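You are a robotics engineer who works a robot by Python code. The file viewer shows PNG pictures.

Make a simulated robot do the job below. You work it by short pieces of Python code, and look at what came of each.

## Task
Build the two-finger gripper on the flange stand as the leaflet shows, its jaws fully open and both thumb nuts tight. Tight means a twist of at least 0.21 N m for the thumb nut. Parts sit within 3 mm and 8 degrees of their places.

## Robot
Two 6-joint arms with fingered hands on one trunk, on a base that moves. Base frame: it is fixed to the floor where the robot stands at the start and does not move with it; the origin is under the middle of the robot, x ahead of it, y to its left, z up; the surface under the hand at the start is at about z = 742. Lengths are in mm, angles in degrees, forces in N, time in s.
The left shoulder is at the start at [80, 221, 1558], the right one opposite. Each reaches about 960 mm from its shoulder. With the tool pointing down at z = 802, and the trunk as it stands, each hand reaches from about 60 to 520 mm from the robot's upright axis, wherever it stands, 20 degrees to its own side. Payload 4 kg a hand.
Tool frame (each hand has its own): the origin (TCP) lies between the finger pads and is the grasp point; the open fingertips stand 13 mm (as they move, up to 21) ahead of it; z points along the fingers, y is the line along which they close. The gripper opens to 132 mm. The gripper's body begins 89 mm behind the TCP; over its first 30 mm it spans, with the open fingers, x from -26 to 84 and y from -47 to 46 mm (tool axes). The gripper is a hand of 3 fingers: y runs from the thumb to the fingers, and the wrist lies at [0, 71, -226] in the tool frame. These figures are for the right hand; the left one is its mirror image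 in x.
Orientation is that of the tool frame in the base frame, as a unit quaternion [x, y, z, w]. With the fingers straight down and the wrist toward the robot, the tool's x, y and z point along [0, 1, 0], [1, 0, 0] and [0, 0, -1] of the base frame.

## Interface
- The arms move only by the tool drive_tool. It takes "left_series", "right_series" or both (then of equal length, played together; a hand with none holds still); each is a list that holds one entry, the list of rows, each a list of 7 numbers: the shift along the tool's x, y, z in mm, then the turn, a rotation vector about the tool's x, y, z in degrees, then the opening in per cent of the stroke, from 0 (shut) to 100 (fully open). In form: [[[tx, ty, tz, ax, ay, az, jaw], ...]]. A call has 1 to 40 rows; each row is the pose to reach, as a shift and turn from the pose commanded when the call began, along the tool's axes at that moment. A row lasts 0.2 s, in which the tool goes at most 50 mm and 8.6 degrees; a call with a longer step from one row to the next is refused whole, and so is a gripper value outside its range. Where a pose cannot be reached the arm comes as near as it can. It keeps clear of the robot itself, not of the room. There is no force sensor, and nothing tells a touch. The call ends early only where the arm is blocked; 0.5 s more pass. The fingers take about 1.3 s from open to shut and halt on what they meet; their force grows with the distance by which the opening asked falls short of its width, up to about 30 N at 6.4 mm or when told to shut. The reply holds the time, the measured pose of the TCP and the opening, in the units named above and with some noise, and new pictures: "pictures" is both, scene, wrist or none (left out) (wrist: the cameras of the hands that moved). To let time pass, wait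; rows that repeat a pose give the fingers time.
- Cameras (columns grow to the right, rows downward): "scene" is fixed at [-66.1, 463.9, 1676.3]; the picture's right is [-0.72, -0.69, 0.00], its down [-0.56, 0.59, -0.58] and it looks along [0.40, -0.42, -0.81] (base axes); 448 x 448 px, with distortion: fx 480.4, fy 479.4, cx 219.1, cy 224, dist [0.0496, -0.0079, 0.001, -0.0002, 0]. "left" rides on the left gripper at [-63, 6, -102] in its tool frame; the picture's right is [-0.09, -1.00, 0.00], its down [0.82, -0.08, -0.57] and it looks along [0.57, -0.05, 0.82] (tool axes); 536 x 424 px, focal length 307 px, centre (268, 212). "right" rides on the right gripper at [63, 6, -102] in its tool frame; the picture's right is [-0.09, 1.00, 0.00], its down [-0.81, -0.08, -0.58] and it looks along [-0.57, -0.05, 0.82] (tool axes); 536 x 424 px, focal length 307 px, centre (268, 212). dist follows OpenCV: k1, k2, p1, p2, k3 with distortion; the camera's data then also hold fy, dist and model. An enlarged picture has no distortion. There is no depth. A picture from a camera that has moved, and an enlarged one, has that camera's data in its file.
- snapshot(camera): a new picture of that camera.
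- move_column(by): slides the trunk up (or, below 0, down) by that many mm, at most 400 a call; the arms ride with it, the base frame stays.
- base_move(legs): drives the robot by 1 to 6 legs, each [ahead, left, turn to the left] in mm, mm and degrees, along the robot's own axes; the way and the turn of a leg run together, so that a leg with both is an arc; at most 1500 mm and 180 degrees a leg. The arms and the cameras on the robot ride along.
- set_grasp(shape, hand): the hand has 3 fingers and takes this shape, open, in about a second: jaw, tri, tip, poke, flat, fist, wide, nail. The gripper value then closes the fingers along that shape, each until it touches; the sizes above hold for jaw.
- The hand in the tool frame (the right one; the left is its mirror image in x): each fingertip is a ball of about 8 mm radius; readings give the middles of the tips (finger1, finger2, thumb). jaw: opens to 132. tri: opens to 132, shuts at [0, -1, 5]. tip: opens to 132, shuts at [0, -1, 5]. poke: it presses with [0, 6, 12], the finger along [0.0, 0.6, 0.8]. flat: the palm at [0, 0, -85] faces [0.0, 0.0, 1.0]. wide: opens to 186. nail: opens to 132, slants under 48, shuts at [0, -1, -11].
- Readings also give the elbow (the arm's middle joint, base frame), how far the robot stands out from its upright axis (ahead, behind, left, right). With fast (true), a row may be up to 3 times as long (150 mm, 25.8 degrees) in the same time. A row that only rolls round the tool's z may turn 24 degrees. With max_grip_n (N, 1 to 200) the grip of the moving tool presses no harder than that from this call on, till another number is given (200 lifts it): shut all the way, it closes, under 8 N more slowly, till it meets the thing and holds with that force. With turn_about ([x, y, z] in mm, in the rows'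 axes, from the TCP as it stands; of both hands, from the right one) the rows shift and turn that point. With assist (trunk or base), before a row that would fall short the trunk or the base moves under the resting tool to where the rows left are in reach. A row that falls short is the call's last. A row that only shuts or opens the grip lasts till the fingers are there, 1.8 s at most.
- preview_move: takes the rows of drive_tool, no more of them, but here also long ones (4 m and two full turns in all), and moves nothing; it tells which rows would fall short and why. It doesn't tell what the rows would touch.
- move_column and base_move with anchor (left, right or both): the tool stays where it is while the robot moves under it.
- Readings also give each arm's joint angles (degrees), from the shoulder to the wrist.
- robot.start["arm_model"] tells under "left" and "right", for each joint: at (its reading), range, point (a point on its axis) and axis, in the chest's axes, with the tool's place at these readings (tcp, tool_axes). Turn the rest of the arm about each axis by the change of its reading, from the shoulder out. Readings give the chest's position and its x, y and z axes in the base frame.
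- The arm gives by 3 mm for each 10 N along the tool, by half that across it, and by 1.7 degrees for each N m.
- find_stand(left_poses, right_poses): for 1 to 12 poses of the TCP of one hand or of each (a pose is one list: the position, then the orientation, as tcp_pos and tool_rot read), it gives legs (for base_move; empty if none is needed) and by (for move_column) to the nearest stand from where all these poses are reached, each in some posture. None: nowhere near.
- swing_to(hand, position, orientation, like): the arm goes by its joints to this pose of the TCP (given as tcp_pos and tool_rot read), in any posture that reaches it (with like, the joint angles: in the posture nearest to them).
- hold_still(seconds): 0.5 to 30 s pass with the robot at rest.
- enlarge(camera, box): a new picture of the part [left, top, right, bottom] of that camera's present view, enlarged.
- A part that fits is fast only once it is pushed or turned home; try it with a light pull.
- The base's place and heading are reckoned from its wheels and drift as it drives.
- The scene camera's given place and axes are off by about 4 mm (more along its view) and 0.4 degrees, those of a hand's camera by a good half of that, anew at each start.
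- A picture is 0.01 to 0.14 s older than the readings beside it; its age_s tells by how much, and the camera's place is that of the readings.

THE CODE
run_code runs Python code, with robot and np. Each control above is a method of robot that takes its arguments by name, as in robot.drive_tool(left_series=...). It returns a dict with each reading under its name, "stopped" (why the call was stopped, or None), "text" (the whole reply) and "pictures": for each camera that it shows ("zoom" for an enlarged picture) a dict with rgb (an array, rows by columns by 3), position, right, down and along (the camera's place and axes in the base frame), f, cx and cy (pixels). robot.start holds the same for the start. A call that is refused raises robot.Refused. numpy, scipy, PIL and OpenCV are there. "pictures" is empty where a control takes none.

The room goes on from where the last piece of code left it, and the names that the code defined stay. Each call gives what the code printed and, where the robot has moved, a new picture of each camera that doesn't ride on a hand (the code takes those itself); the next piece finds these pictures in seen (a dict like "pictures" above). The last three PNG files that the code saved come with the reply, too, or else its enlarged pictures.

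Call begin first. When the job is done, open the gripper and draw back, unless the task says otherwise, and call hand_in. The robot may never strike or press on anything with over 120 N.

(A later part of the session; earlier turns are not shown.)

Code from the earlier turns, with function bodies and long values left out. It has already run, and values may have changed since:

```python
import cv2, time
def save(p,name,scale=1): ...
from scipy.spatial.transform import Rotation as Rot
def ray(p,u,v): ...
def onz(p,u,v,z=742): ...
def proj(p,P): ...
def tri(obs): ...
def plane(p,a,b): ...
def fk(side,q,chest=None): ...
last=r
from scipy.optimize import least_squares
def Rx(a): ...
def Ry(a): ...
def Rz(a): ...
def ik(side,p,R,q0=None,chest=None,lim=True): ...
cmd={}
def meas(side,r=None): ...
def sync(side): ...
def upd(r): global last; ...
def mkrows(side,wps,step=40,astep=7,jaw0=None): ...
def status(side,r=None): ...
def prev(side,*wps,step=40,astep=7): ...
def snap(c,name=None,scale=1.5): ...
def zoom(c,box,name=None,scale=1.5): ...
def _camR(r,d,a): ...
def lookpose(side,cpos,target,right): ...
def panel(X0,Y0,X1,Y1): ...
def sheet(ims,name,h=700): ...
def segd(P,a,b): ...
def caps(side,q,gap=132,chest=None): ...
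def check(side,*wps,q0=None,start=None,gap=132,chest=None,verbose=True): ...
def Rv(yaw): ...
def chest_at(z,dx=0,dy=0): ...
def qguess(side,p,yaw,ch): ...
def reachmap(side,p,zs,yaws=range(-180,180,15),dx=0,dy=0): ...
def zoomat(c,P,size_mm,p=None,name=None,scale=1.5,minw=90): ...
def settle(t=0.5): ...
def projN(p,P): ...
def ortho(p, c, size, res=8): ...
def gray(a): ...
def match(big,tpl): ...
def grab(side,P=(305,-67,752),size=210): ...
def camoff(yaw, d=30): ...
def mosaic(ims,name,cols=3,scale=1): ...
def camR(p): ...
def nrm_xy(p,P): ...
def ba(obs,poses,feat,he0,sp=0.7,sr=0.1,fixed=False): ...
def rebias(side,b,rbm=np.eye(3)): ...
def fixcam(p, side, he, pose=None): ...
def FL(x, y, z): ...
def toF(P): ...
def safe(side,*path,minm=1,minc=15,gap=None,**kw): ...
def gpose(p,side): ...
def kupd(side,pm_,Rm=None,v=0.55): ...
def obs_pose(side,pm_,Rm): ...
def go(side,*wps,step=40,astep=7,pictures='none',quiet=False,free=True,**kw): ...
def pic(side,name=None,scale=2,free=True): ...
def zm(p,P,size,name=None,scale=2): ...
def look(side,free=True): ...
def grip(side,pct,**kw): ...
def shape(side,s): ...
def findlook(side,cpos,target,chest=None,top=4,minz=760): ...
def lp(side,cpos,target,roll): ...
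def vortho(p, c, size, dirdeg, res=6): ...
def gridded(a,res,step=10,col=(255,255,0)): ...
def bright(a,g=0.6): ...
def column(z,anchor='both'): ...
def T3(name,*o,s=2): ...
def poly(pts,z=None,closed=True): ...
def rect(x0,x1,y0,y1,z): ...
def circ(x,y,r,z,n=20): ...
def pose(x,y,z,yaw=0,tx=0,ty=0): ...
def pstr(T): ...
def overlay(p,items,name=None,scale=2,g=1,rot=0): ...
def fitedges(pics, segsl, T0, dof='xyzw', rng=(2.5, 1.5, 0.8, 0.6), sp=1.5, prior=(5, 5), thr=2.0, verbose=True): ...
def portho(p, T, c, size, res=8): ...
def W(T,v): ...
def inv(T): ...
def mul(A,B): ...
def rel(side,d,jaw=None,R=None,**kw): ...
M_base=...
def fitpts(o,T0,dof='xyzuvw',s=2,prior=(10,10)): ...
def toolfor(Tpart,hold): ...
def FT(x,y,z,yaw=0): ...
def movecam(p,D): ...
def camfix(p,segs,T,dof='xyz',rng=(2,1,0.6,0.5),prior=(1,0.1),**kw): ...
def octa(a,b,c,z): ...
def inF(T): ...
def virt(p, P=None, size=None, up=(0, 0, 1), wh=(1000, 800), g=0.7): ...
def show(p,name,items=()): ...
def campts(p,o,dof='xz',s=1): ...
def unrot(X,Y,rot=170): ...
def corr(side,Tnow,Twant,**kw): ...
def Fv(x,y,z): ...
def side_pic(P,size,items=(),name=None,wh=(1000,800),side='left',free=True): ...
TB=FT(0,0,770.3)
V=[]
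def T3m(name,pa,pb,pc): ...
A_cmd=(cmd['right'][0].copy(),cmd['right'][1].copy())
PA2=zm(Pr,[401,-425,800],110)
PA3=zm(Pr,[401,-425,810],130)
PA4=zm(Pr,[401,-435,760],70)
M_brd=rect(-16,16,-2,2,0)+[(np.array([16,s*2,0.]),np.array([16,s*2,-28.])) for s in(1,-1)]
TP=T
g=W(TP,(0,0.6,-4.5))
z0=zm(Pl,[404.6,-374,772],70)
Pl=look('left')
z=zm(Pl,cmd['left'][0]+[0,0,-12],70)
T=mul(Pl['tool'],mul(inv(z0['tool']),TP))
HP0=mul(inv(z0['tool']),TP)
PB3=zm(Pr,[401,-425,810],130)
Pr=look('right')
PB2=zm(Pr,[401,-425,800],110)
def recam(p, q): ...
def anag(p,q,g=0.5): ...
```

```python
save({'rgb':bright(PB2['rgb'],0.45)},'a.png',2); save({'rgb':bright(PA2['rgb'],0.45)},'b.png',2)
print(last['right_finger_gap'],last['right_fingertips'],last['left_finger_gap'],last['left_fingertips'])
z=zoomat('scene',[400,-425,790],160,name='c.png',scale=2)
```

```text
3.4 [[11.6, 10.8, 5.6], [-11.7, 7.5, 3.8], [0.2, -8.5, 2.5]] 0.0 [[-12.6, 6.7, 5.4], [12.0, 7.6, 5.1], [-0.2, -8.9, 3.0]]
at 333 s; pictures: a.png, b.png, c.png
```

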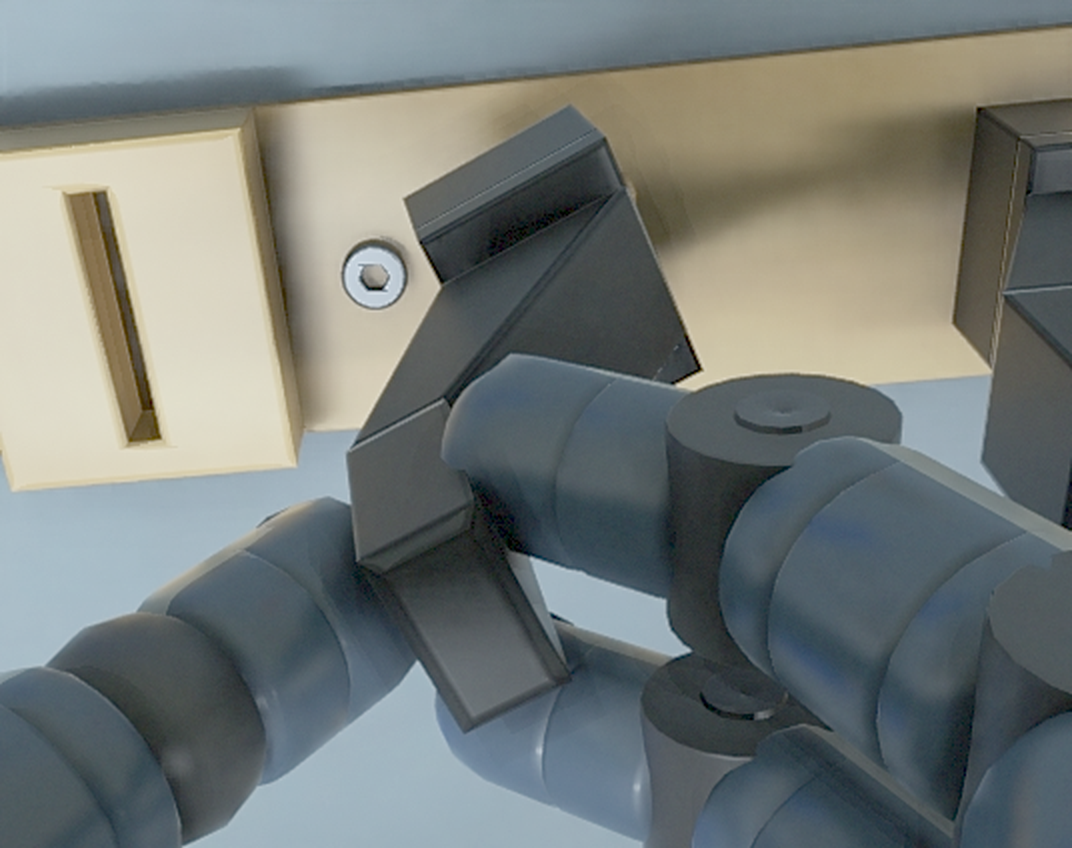

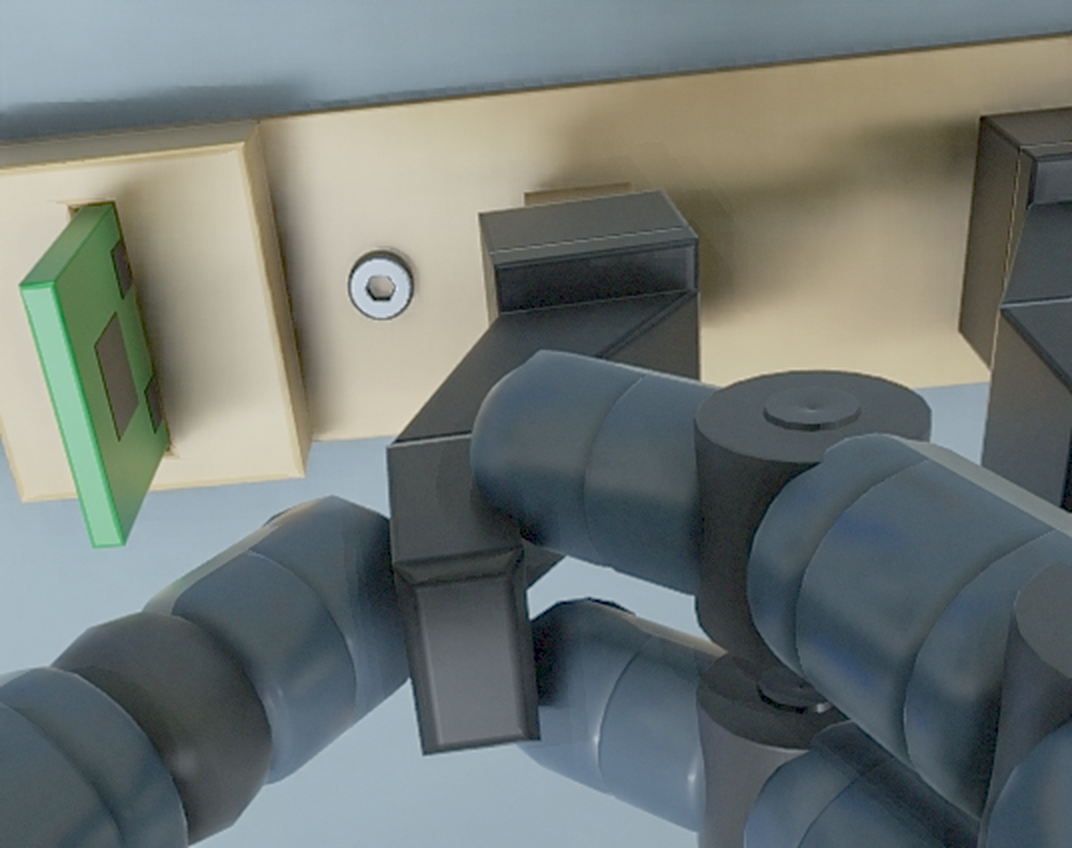

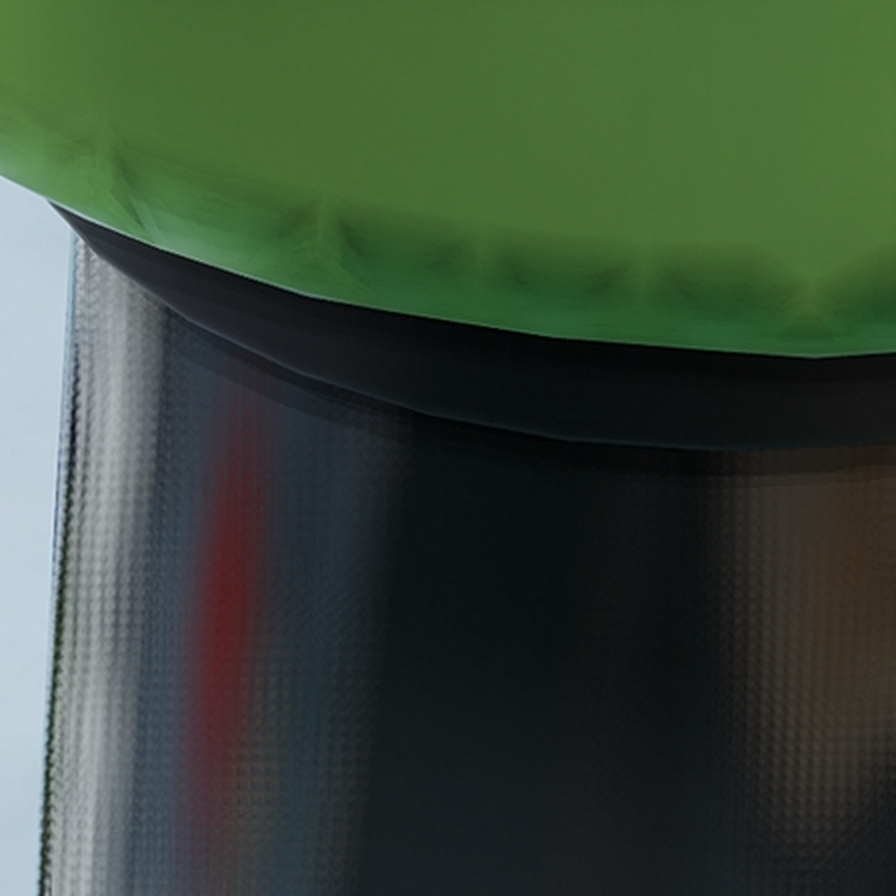

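```python
def fpts(P):
    a_,b_,h,y0,y1,hb,H=P; w=9
    return dict(flb=(a_,b_,0),frb=(a_,-b_,0),nlb=(-a_,b_,0),flt=(a_,b_,h),frt=(a_,-b_,h),nrt=(-a_,-b_,h),sl=(w,b_,h),sr=(w,-b_,h),bl=(w,y1,hb),br=(w,y0,hb),bnl=(-w,y1,hb),bnr=(-w,y0,hb),tfl=(w,y1,H),tfr=(w,y0,H),tnr=(-w,y0,H),tnl=(-w,y1,H))
pk={'V0':(V[0]['z'],1.5,(0,0),dict(frt=(459,266),nrt=(450,372),tfl=(329,281),tfr=(385,281),tnr=(380,375),tnl=(326,372))),
'V1':(V[1]['z'],1.5,(804,0),dict(flb=(1194,212),nlb=(1116,275),frt=(1261,297),bl=(1219,308),bnl=(1151,356),tfl=(1258,371),tfr=(1276,390),tnr=(1208,443),tnl=(1185,420))),
'V2':(V[2]['z'],1.5,(0,636),dict(flb=(381,863),frb=(461,867),flt=(377,891),frt=(464,897),nrt=(452,992),bl=(312,961),br=(358,962),bnr=(355,1028),tfl=(302,1009),tfr=(353,1010),tnr=(347,1089),tnl=(298,1085))),
'A2':(PA2,2,(0,0),dict(flb=(479,214),frb=(663,191),flt=(497,266),frt=(698,240),sl=(500,318),sr=(697,291),bl=(388,443),tfl=(393,563),tfr=(523,548),tnr=(539,740),tnl=(423,755))),
'B2':(PB2,2,(0,0),dict(flb=(404,200),frb=(569,105),flt=(420,245),frt=(607,141),nrt=(702,372),sl=(441,286),sr=(625,188),bl=(348,452),br=(446,400),tfl=(358,562),tfr=(474,510),tnr=(569,678),tnl=(467,732)))}
def f(x):
    Pn=fpts(x[:7]); res=[]
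    Ts=pose(x[7],x[8],x[9],x[10])
    TT={'V0':(Ts[0]+x[11:14],Ts[1]),'V1':(Ts[0]+x[14:17],Ts[1]),'V2':(Ts[0]+x[17:20],Ts[1]),'A2':pose(*x[20:26]),'B2':pose(*x[26:32])}
    for k,(p,s,o,d) in pk.items():
        for n,uv in d.items():
            Wp=W(TT[k],Pn[n]); res+=list((proj(p,Wp)-(np.array(uv)-o)/s)*((Wp-p['position'])@p['along'])/p['f']/0.15)
    f.T=TT; f.Ts=Ts
    return np.r_[res,x[11:20]/0.7]
x0=np.r_[13,11,18,16,26,55,76,399.6,-435.6,745,-5,np.zeros(9),399.6,-435.6,763,-5,0,0,405,-430,763,17,0,0]
s=least_squares(f,x0,loss='soft_l1'); f(s.x); FP=s.x[:7]; print(FP,np.sqrt(np.mean(s.fun**2))); print('seat',pstr(f.Ts)); print('A2',pstr(f.T['A2'])); print('B2',pstr(f.T['B2']))
Pn=fpts(FP); a_,b_,h,y0,y1,hb,H=FP
M_fin=rect(-a_,a_,-b_,b_,h)+rect(-9,9,y0,y1,H)+poly([(a_,b_,h),(a_,b_,0),(a_,-b_,0),(a_,-b_,h)],closed=False)+poly([(9,b_,h),(9,y1,hb),(9,y1,H)],closed=False)+poly([(9,-b_,h),(9,y0,hb),(9,y0,H)],closed=False)
TAseat=f.Ts; TA2=f.T['A2']; TB2=f.T['B2']
mosaic([overlay(PB2,[(M_fin,TB2)],g=.45,scale=1.6),gridded(bright(portho(PA4,TAseat,(0,0,13),45,15),.6),15,5)],'a.png')
```

```text
[13.84 10.86 21.58 13.95 23.79 54.11 76.27] 2.326143088376761
seat [ 399.22 -433.96  744.6 ] yaw -4.60 tilt(x,y) -0.00,0.00
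A2 [ 398.59 -431.21  763.87] yaw -4.80 tilt(x,y) 4.22,0.09
B2 [ 405.91 -427.58  762.23] yaw 16.69 tilt(x,y) 6.12,1.37
at 333 s; pictures: a.png
```

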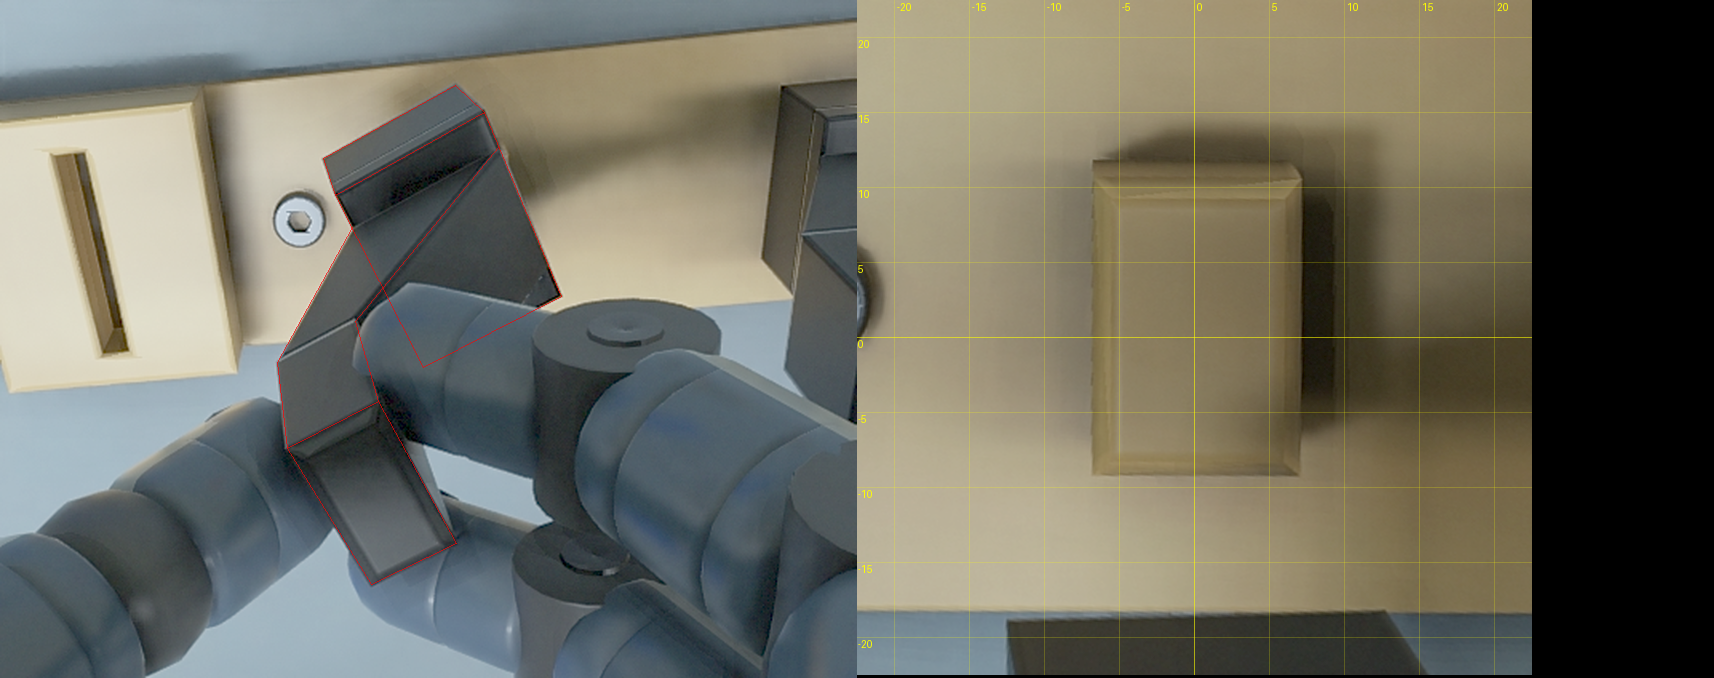

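```python
HA=mul(inv(PB2['tool']),TB2)
rel('right',[0,0,6],step=3,quiet=True)
Tw=(W(TAseat,(0.4,0,20)),TAseat[1])
go('right',toolfor(Tw,HA),step=4,astep=3)
Pr=look('right'); z=zm(Pr,[401,-428,795],100)
T=fitedges([z],M_fin,mul(z['tool'],HA),'xyzuvw',rng=(0.8,0.5,0.4),prior=(1,1))
M_peg=rect(-10,10,-7,7,13)+rect(-10,10,-7,7,0)[:1]
overlay(z,[(M_fin,T),(M_peg,TAseat),(circ(2.2,27.7,3.4,1.2),TAseat)],'a.png',g=.45); print(last['right_finger_gap'],last['right_fingertips'])
```

```text
t=336.2 right p=[ 399.9 -412.6  834.3] dev=[-0.87 -1.61 -0.99] rdev=[ 0.22 -0.12 -0.17] gap=2.8 q=[38, 3, 0, 68, 34, -79, 68] cz=1586.7
fit [ 402.27 -434.92  767.05] yaw -3.44 tilt(x,y) 0.21,-0.91 inliers ['60%']
2.8 [[11.6, 10.8, 5.6], [-12.7, 6.8, 5.5], [0.2, -8.5, 2.5]]
at 337 s; pictures: scene, a.png
```

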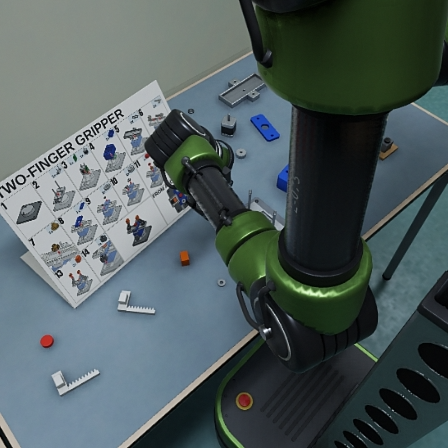

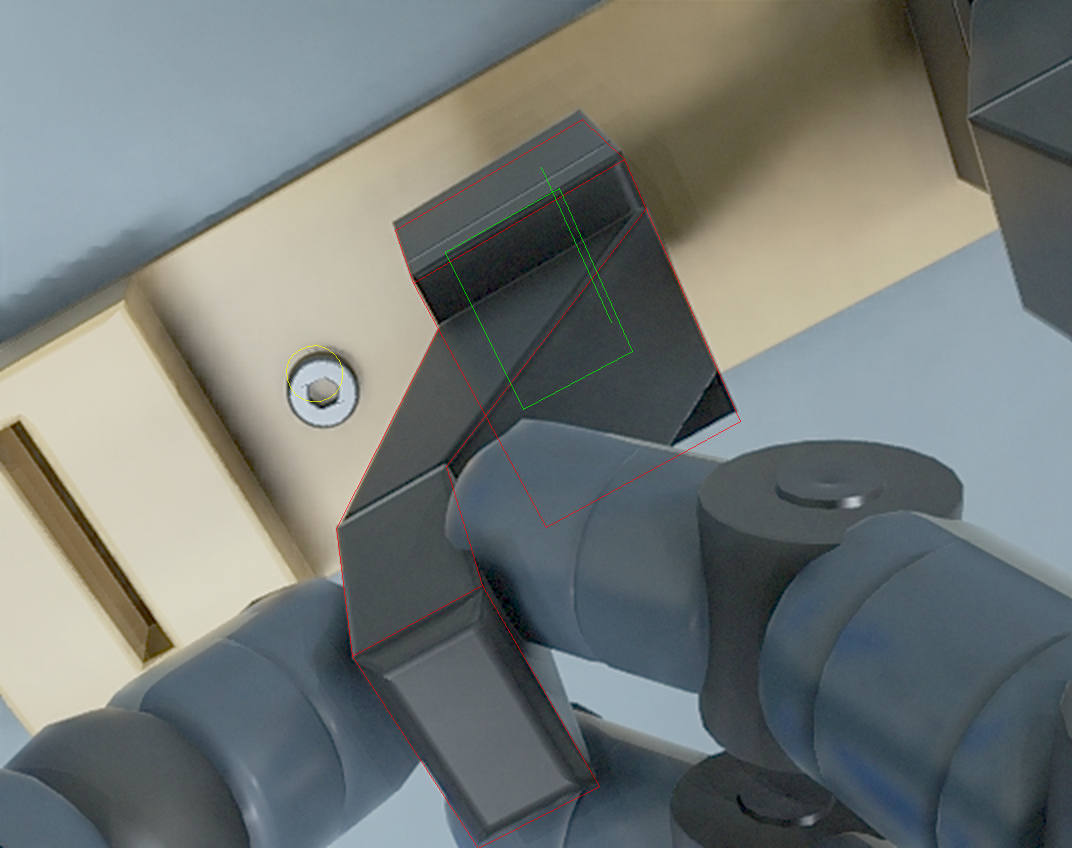

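```python
scr=onz(PA4,99/1.5,(975-636)/1.5,746); pegc=W(TAseat,(0.7,-0.1,13)); print(scr,pegc,'screw in V0',onz(V[0]['z'],306/1.5,303/1.5,746))
scr_now=onz(z,322/2,392/2,746); print('screw now',scr_now)
pp=dict(flb=(393,222),frb=(581,110),flt=(413,275),frt=(622,154),nrt=(739,420),sl=(440,326),sr=(645,207),bl=(337,526),br=(448,465),tfl=(353,657),tfr=(483,587),tnr=(596,785),tnl=(482,846))
T=fitpts([(z,Pn[k],uv) for k,uv in pp.items()],mul(z['tool'],HA))
peg_now=pegc+scr_now-scr; print('peg now',peg_now,'offset',T[0]-peg_now)
```

```text
[ 401.9  -407.16  746.  ] [ 399.91 -434.11  757.6 ] screw in V0 [ 402.2  -406.84  746.  ]
screw now [ 401.45 -406.04  746.  ]
pts [ 402.93 -435.07  766.49] yaw -3.74 tilt(x,y) 0.03,-1.70 res [0.07 0.23 0.24 0.25 0.33 0.3  0.23 0.04 0.08 0.09 0.1  0.18 0.32]
peg now [ 399.46 -432.99  757.6 ] offset [ 3.48 -2.08  8.89]
at 337 s; pictures: none, as the robot has not moved
```

```python
zprev=z; HA=mul(inv(z['tool']),T)
corr('right',T,(peg_now+[0.3,0,4.5],TAseat[1]),step=2,astep=2)
Pr=look('right'); z=zm(Pr,[401,-428,793],100)
T=mul(z['tool'],HA); print(pstr(T))
overlay(z,[(M_fin,T),(M_peg,(pegc-[0,0,13],TAseat[1])),(circ(0,0,3.4,0),(scr,np.eye(3)))],'a.png',g=.45); print(last['right_finger_gap'],last['right_fingertips'])
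```

```text
t=337.6 right p=[ 397.7 -409.5  832.6] dev=[-2.22  0.11  2.05] rdev=[ 0.22 -0.19  0.03] gap=2.8 q=[38, 4, 0, 66, 34, -79, 70] cz=1586.7
[ 399.39 -433.1   762.63] yaw -4.51 tilt(x,y) 0.21,-0.05
2.8 [[11.6, 10.8, 5.6], [-12.7, 6.8, 5.5], [0.2, -8.5, 2.5]]
at 338 s; pictures: scene, a.png
```

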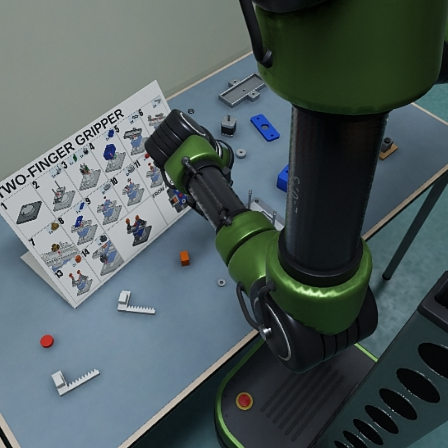

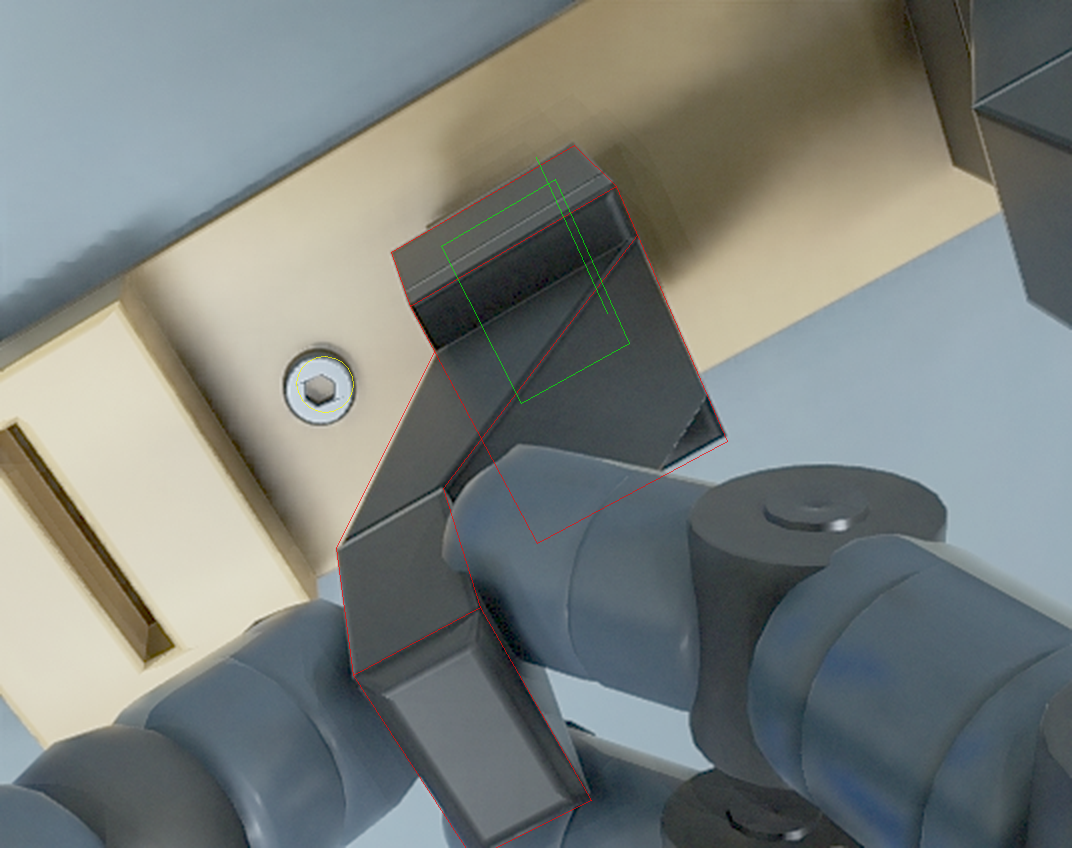

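```python
ims=[]
for dz in(-7,-6,-4):
    rel('right',[0.05,0,dz],step=1.5,free=False)
    Pr=look('right',free=False); z=zm(Pr,cmd['right'][0]+[0,-10,-35],100)
    ims.append(overlay(z,[(M_fin,mul(z['tool'],HA))],g=.45,scale=1.1))
mosaic(ims,'a.png')
```

```text
t=339.7 right p=[ 399.5 -411.2  822.7] dev=[-0.01 -1.23 -1.47] rdev=[ 0.19 -0.03  0.02] gap=2.8 q=[38, 5, 0, 64, 34, -77, 69] cz=1586.7
t=341.5 right p=[ 400.2 -411.3  818. ] dev=[ 0.64 -1.33 -0.17] rdev=[ 0.19 -0.03  0.02] gap=2.8 q=[38, 6, 0, 62, 34, -77, 68] cz=1586.7
t=342.7 right p=[ 400.4 -410.4  816.1] dev=[ 0.79 -0.43  1.93] rdev=[ 0.16 -0.15  0.02] gap=2.8 q=[37, 6, 0, 61, 34, -76, 68] cz=1586.7
at 343 s; pictures: scene, a.png
```

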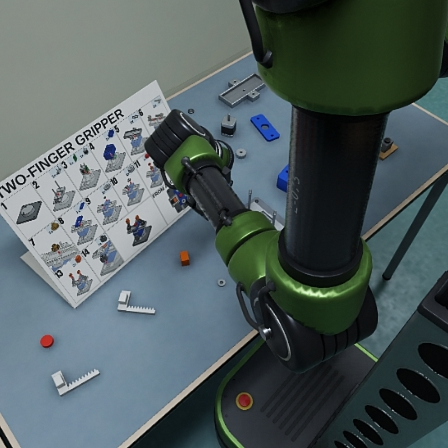

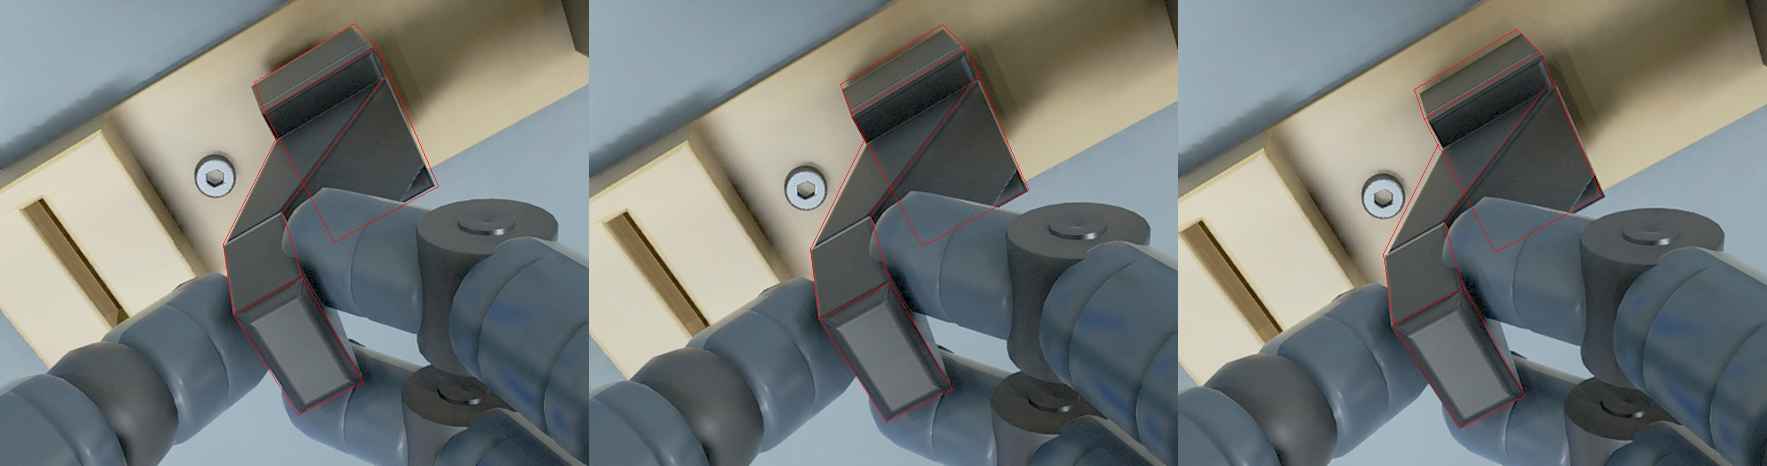

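```python
grip('right',24)
rel('right',[0,0,45],step=12,quiet=True)
Pr=look('right'); z=zm(Pr,[401,-440,790],130); overlay(z,[(M_fin,TAseat)],'a.png',g=.5,scale=1.5)
for cp in (FL(0,-265,900),FL(190,-190,900),FL(-200,-150,900)):
    print(cp); findlook('right',cp,FL(0,-10,810),minz=795)
```

```text
grip 24 gap 31.8 [[12.4, 22.8, 5.0], [-12.1, 23.4, 4.9], [0.2, -25.2, 3.7]] 
[ 288.39 -328.61  900.  ]
  roll,margin,lowz,leaf,q,tcp (165, 43, 810, 197, [50, -21, 0, 80, 72, -72, 99], [300.0, -218.0, 854.0])
  roll,margin,lowz,leaf,q,tcp (180, 45, 827, 194, [43, -21, 0, 84, 61, -63, 120], [298.0, -218.0, 853.0])
  roll,margin,lowz,leaf,q,tcp (195, 29, 828, 194, [36, -19, 0, 85, 48, -60, 143], [297.0, -218.0, 854.0])
  roll,margin,lowz,leaf,q,tcp (210, 8, 811, 198, [31, -15, 0, 83, 36, -63, 164], [295.0, -218.0, 854.0])
[ 484.16 -270.32  900.  ]
  roll,margin,lowz,leaf,q,tcp (165, 30, 811, 87, [22, 12, 0, 46, 64, -85, 92], [412.0, -186.0, 855.0])
  roll,margin,lowz,leaf,q,tcp (180, 36, 828, 74, [17, 10, 0, 52, 55, -79, 110], [411.0, -187.0, 854.0])
  roll,margin,lowz,leaf,q,tcp (195, 40, 828, 67, [13, 11, 0, 54, 45, -75, 127], [409.0, -188.0, 854.0])
  roll,margin,lowz,leaf,q,tcp (210, 30, 812, 68, [9, 15, 0, 50, 34, -73, 142], [408.0, -189.0, 855.0])
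  roll,margin,lowz,leaf,q,tcp (225, 16, 797, 76, [6, 21, 0, 39, 24, -72, 156], [407.0, -190.0, 856.0])
[  99.08 -196.75  900.  ]
  roll,margin,lowz,leaf,q,tcp (180, 15, 826, 284, [65, -51, 0, 91, 99, -33, 96], [195.0, -142.0, 852.0])
  roll,margin,lowz,leaf,q,tcp (195, 0, 826, 284, [-107, -40, 0, 95, -33, -85, 15], [194.0, -140.0, 852.0])
  roll,margin,lowz,leaf,q,tcp (210, 22, 809, 285, [-74, -44, 0, 96, -39, -57, 2], [193.0, -139.0, 853.0])
at 346 s; pictures: scene, a.png
```

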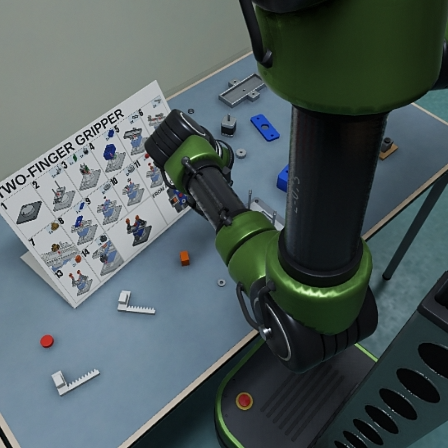

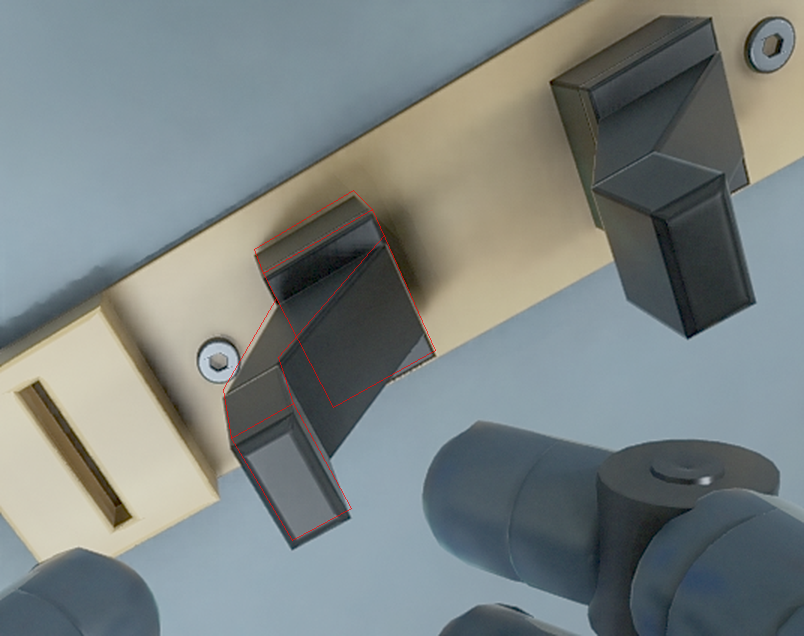

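```python
OBSR=lp('right',FL(0,-265,900),FL(0,-10,810),180)
r=safe('right',([390,-400,910],None,100),([320,-270,910],OBSR[1]),OBSR)
r=safe('left',(FL(0,-22.5,910),Rv(85)),(FL(0,-22.5,830),Rv(85)),step=30)
Pl=look('left'); zl=zm(Pl,FL(0,-22.5,805),80)
Tg=mul(Pl['tool'],HP0)
M_brd=rect(-16,16,-2,2,0)+poly([(16,2,0),(16,2,-36),(16,-2,-36),(16,-2,0)],closed=False)
M_slot=rect(-17.5,17.5,-25.6,-19.4,14)+rect(-19,19,-19,19,14)
overlay(zl,[(M_brd,Tg),(M_slot,TB)],'a.png',g=.7)
M_brdface=poly([(16,-2,0),(16,-2,-36),(-16,-2,-36),(-16,-2,0)])
ur=side_pic(FL(0,-22.5,810),100,[(M_brdface,Tg),(M_slot+M_base,TB)],'b.png',side='right')
```

```text
t=349.9 right p=[ 297.9 -220.5  854.1] dev=[-0.48 -2.09  0.64] rdev=[-0.13 -0.04  0.13] gap=131.5 q=[43, -21, 0, 84, 61, -64, 120] cz=1587.9
t=353.0 left p=[310.2 -88.4 829.8] dev=[ 0.85 -1.38 -0.2 ] rdev=[0.01 0.23 0.07] gap=0.0 q=[-45, -2, 0, 71, 41, -49, 108] cz=1586.2
at 354 s; pictures: scene, a.png, b.png
```

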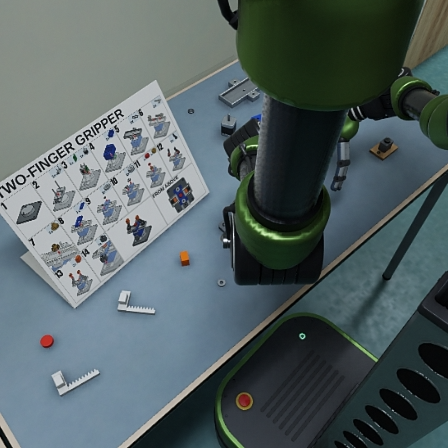

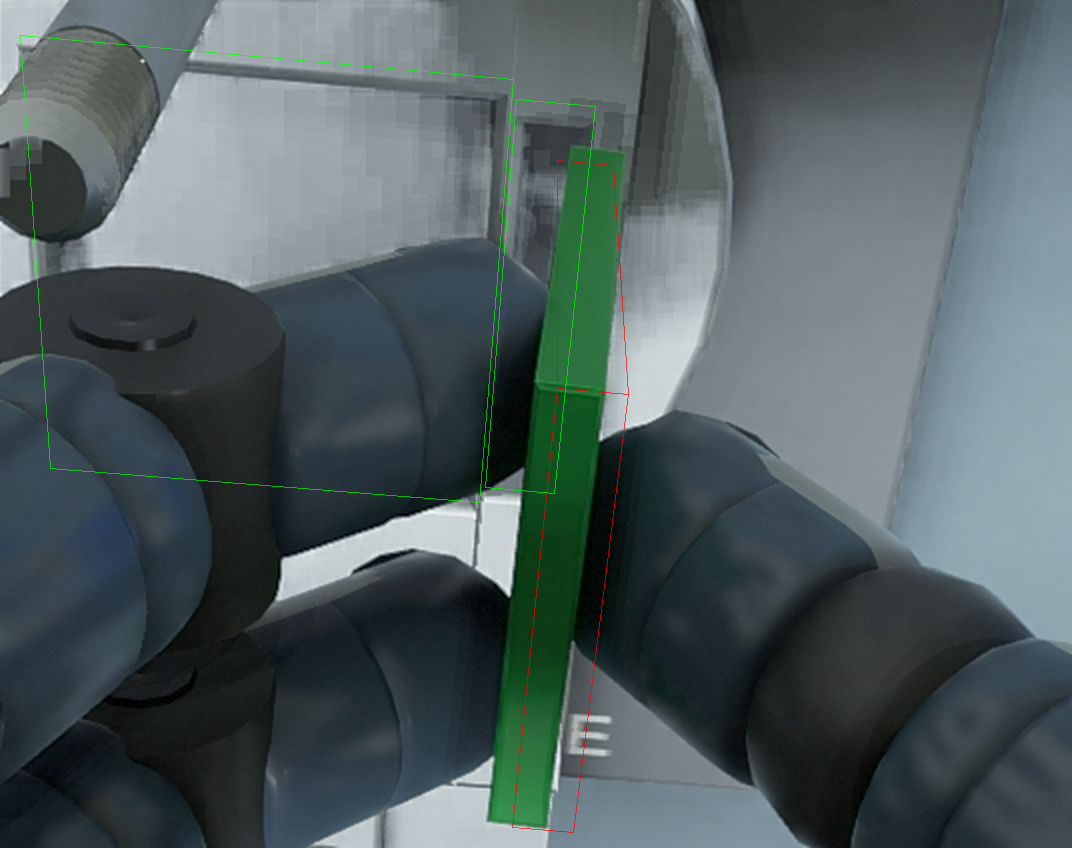

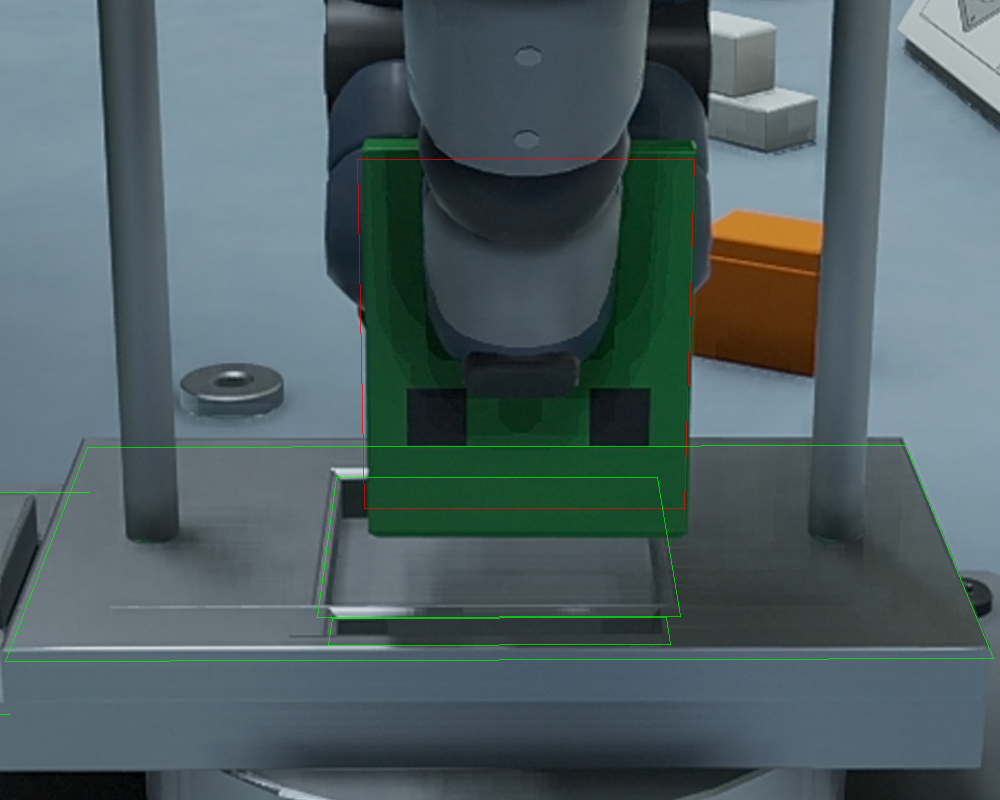

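```python
def joint(ref,part,T0,dof='xyzuvw',prior=(10,10),sc=1.0,ret=False):
    # ref: (picture, scale, world point, uv) ; part: (picture, scale, part point, uv)
    ps=[]
    for o in ref+part:
        if not any(o[0] is q for q in ps): ps.append(o[0])
    pi=lambda p:[i for i,q in enumerate(ps) if q is p][0]
    di=['xyzuvw'.index(c) for c in dof]; n=len(di)
    def TT(y):
        x=np.zeros(6);x[di]=y[:n]; return T0[0]+x[:3],Rot.from_rotvec(np.radians(x[3:])).as_matrix()@T0[1]
    def f(y):
        T=TT(y); C=y[n:].reshape(-1,3); res=[]
        for k,(p,s,Pm,uv) in enumerate(ref+part):
            Wp=(np.array(Pm,float) if k<len(ref) else W(T,Pm))-C[pi(p)]
            res+=list((proj(p,Wp)-np.array(uv)/s)*((Wp-p['position'])@p['along'])/p['f']/0.2)
        return np.r_[res,y[:n]/np.array([prior[0]]*3+[prior[1]]*3)[di],y[n:]/sc]
    r_=least_squares(f,np.zeros(n+3*len(ps)),loss='soft_l1'); T=TT(r_.x)
    print(inF(T),'| cams',np.round(r_.x[n:].reshape(-1,3),1).tolist(),'| res',np.round(0.2*np.linalg.norm(r_.fun[:2*len(ref+part)].reshape(-1,2),axis=1),1).tolist())
    joint.cams=[movecam(p,(c,np.eye(3))) for p,c in zip(ps,r_.x[n:].reshape(-1,3))]
    return T
TB=FT(-0.4,0.2,770.4,0.3)
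B=lambda *v:W(TB,v)
ref=[(ur,1,B(-50,-29,14),(4,650)),(ur,1,B(50,-29,14),(990,647)),(ur,1,B(-50,29,14),(84,439)),(ur,1,B(50,29,14),(903,437)),(zl,2,B(19,19,14),(20,45)),(zl,2,B(-19,-19,14),(480,503))]
for Hh in (38,39,40):
    part=[(ur,1,(-16,-2,0),(363,150)),(ur,1,(16,-2,0),(695,150)),(ur,1,(-16,-2,-Hh),(369,535)),(ur,1,(16,-2,-Hh),(688,535)),(zl,2,(16,2,0),(537,383)),(zl,2,(16,-2,0),(603,387)),(zl,2,(-16,2,0),(488,821)),(zl,2,(-16,-2,0),(548,825)),(zl,2,(16,2,-Hh),(569,146)),(zl,2,(16,-2,-Hh),(625,151))]
    T=joint(ref,part,Tg); print('  bottom',toF(W(T,(0,0,-Hh))))
```

```text
F: [  2.59 -22.57 835.06] yaw -0.38 tilt(x,y) -3.75,-0.22 | cams [[-0.1, -0.2, -0.9], [0.1, 0.2, -0.1]] | res [0.2, 0.2, 0.1, 0.1, 0.2, 0.4, 0.3, 0.2, 0.8, 1.0, 0.3, 0.1, 0.2, 0.1, 0.1, 0.1]
  bottom [  2.73 -25.05 797.14]
F: [  2.62 -22.63 835.25] yaw -0.45 tilt(x,y) -3.66,-0.02 | cams [[-0.2, -0.3, -0.8], [0.3, 0.1, 0.3]] | res [0.2, 0.2, 0.1, 0.1, 0.0, 0.4, 0.1, 0.1, 0.2, 0.1, 0.2, 0.2, 0.2, 0.0, 0.1, 0.0]
  bottom [  2.63 -25.12 796.33]
F: [  2.7  -22.7  835.76] yaw -0.68 tilt(x,y) -3.34,0.16 | cams [[-0.2, -0.9, -0.6], [0.4, 0.1, 0.8]] | res [0.2, 0.1, 0.1, 0.2, 0.1, 0.3, 0.4, 0.3, 0.2, 0.4, 0.1, 0.3, 0.1, 0.1, 0.3, 0.2]
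  bottom [  2.58 -25.03 795.82]
at 354 s; pictures: none, as the robot has not moved
```

```python
Hh=39
part=[(ur,1,(-16,-2,0),(363,150)),(ur,1,(16,-2,0),(695,150)),(ur,1,(-16,-2,-Hh),(369,535)),(ur,1,(16,-2,-Hh),(688,535)),(zl,2,(16,2,0),(537,383)),(zl,2,(16,-2,0),(603,387)),(zl,2,(-16,2,0),(488,821)),(zl,2,(-16,-2,0),(548,825)),(zl,2,(16,2,-Hh),(569,146)),(zl,2,(16,-2,-Hh),(625,151))]
T=joint(ref,part,Tg)
Tw=(B(0,-22.55,14+2.5+39),TB[1]); corr('left',T,Tw,step=4,astep=2)
M_brd=rect(-16,16,-2,2,0)+poly([(16,2,0),(16,2,-39),(16,-2,-39),(16,-2,0)],closed=False); M_brdface=poly([(16,-2,0),(16,-2,-39),(-16,-2,-39),(-16,-2,0)])
Pl=look('left'); zl=zm(Pl,FL(5,-22.5,795),70)
overlay(zl,[(M_brd,Tw),(M_slot,TB)],'a.png',g=.7)
ur=side_pic(FL(0,-22.5,800),80,[(M_brdface,Tw),(M_slot+M_base,TB)],'b.png',side='right')
```

```text
F: [  2.62 -22.63 835.25] yaw -0.45 tilt(x,y) -3.66,-0.02 | cams [[-0.2, -0.3, -0.8], [0.3, 0.1, 0.3]] | res [0.2, 0.2, 0.1, 0.1, 0.0, 0.4, 0.1, 0.1, 0.2, 0.1, 0.2, 0.2, 0.2, 0.0, 0.1, 0.0]
t=354.9 left p=[309.4 -86.8 819.3] dev=[ 1.2   0.39 -0.76] rdev=[-0.34 -0.14 -0.24] gap=0.0 q=[-47, 0, 0, 68, 36, -47, 113] cz=1586.2
at 356 s; pictures: scene, a.png, b.png
```

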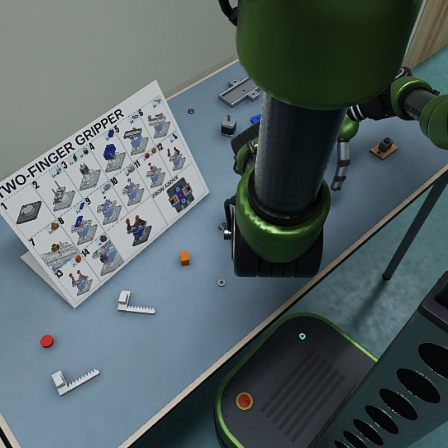

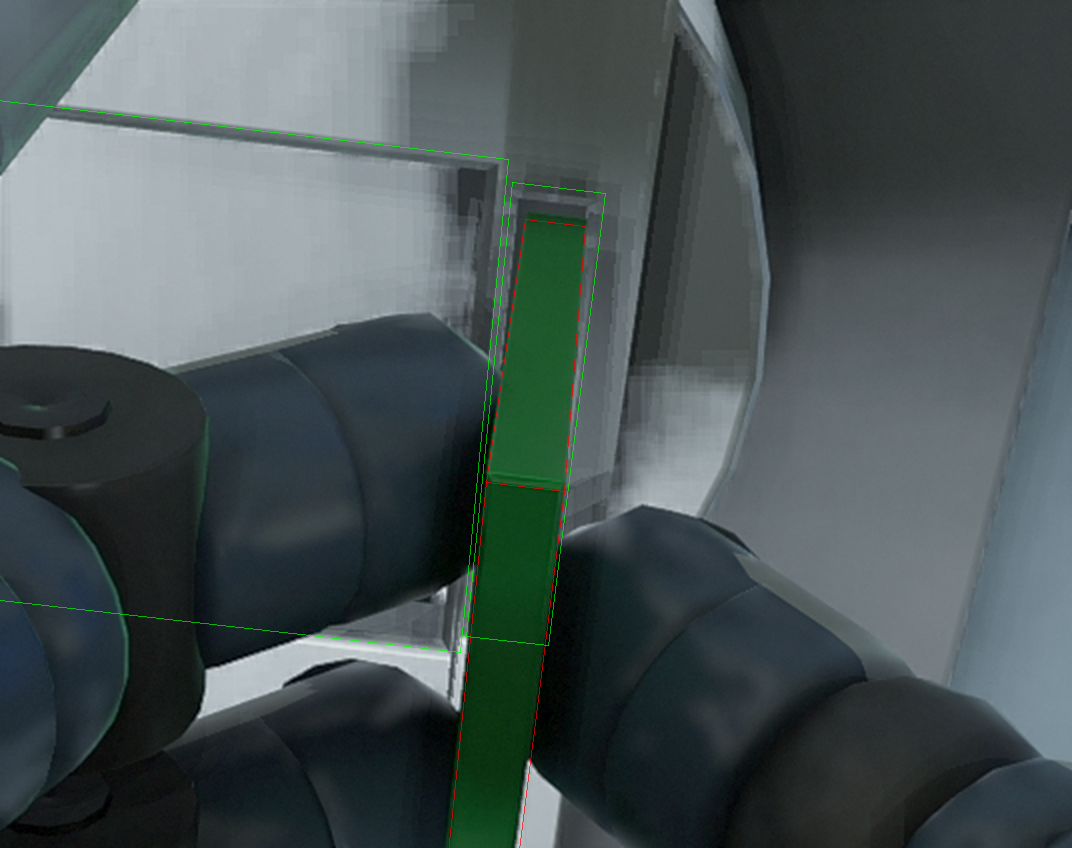

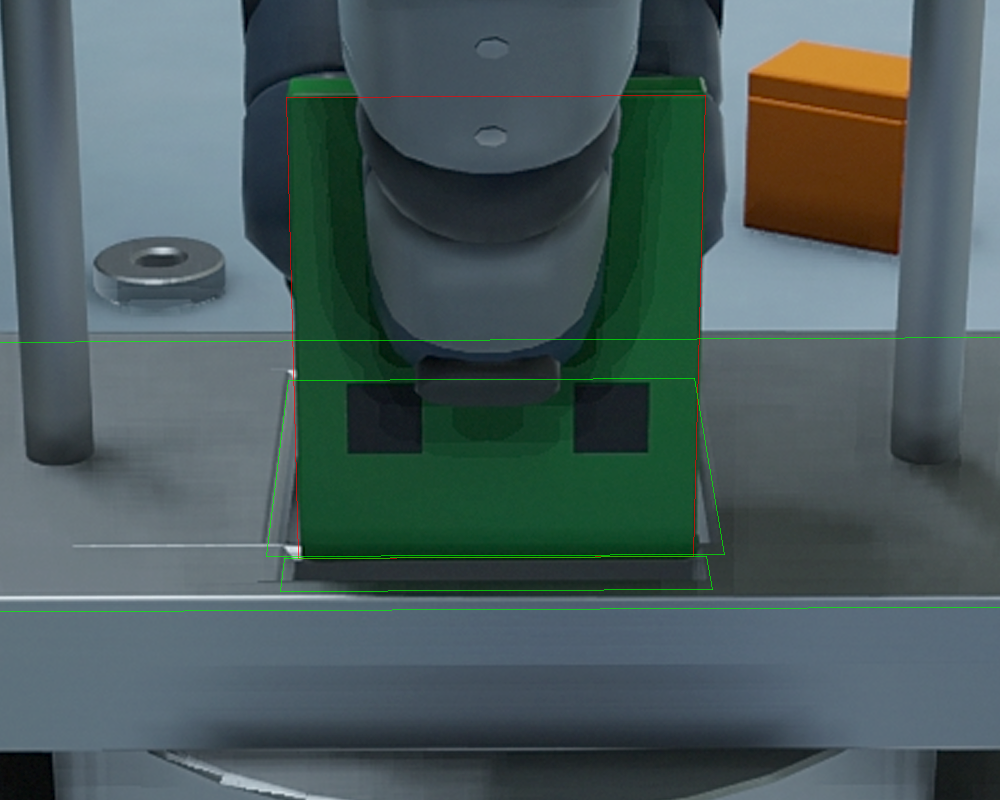

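```python
rel('left',Fv(-0.3,0.1,0),quiet=True)
ims=[]; zt=14+2.5+39
for dz in(-5,-3,-2.5):
    rel('left',[0,0,dz],step=1.2,free=False); zt+=dz
    u=side_pic(FL(0,-22.5,800),70,wh=(600,520),side='right'); ims.append(overlay(u,[(M_brdface,(B(0,-22.55,zt),TB[1])),(M_slot+M_base,TB)],scale=1))
mosaic(ims,'a.png'); print(last['left_fingertips'])
```

```text
t=357.4 left p=[307.4 -87.6 814.8] dev=[-1.2  -0.85  0.22] rdev=[-0.2  -0.08 -0.04] gap=0.0 q=[-48, 0, 0, 67, 37, -46, 112] cz=1586.2
t=358.9 left p=[307.7 -86.9 812.1] dev=[-0.9  -0.15  0.52] rdev=[-0.2  -0.07 -0.15] gap=0.0 q=[-47, 0, 0, 66, 37, -46, 111] cz=1586.2
t=360.2 left p=[306.2 -88.5 812. ] dev=[-2.4  -1.75  2.92] rdev=[-0.2  -0.19 -0.04] gap=0.0 q=[-48, 1, 0, 66, 37, -46, 111] cz=1587.0
[[-11.5, 7.5, 5.1], [12.0, 7.6, 5.1], [0.0, -7.4, 3.9]]
at 361 s; pictures: scene, a.png
```

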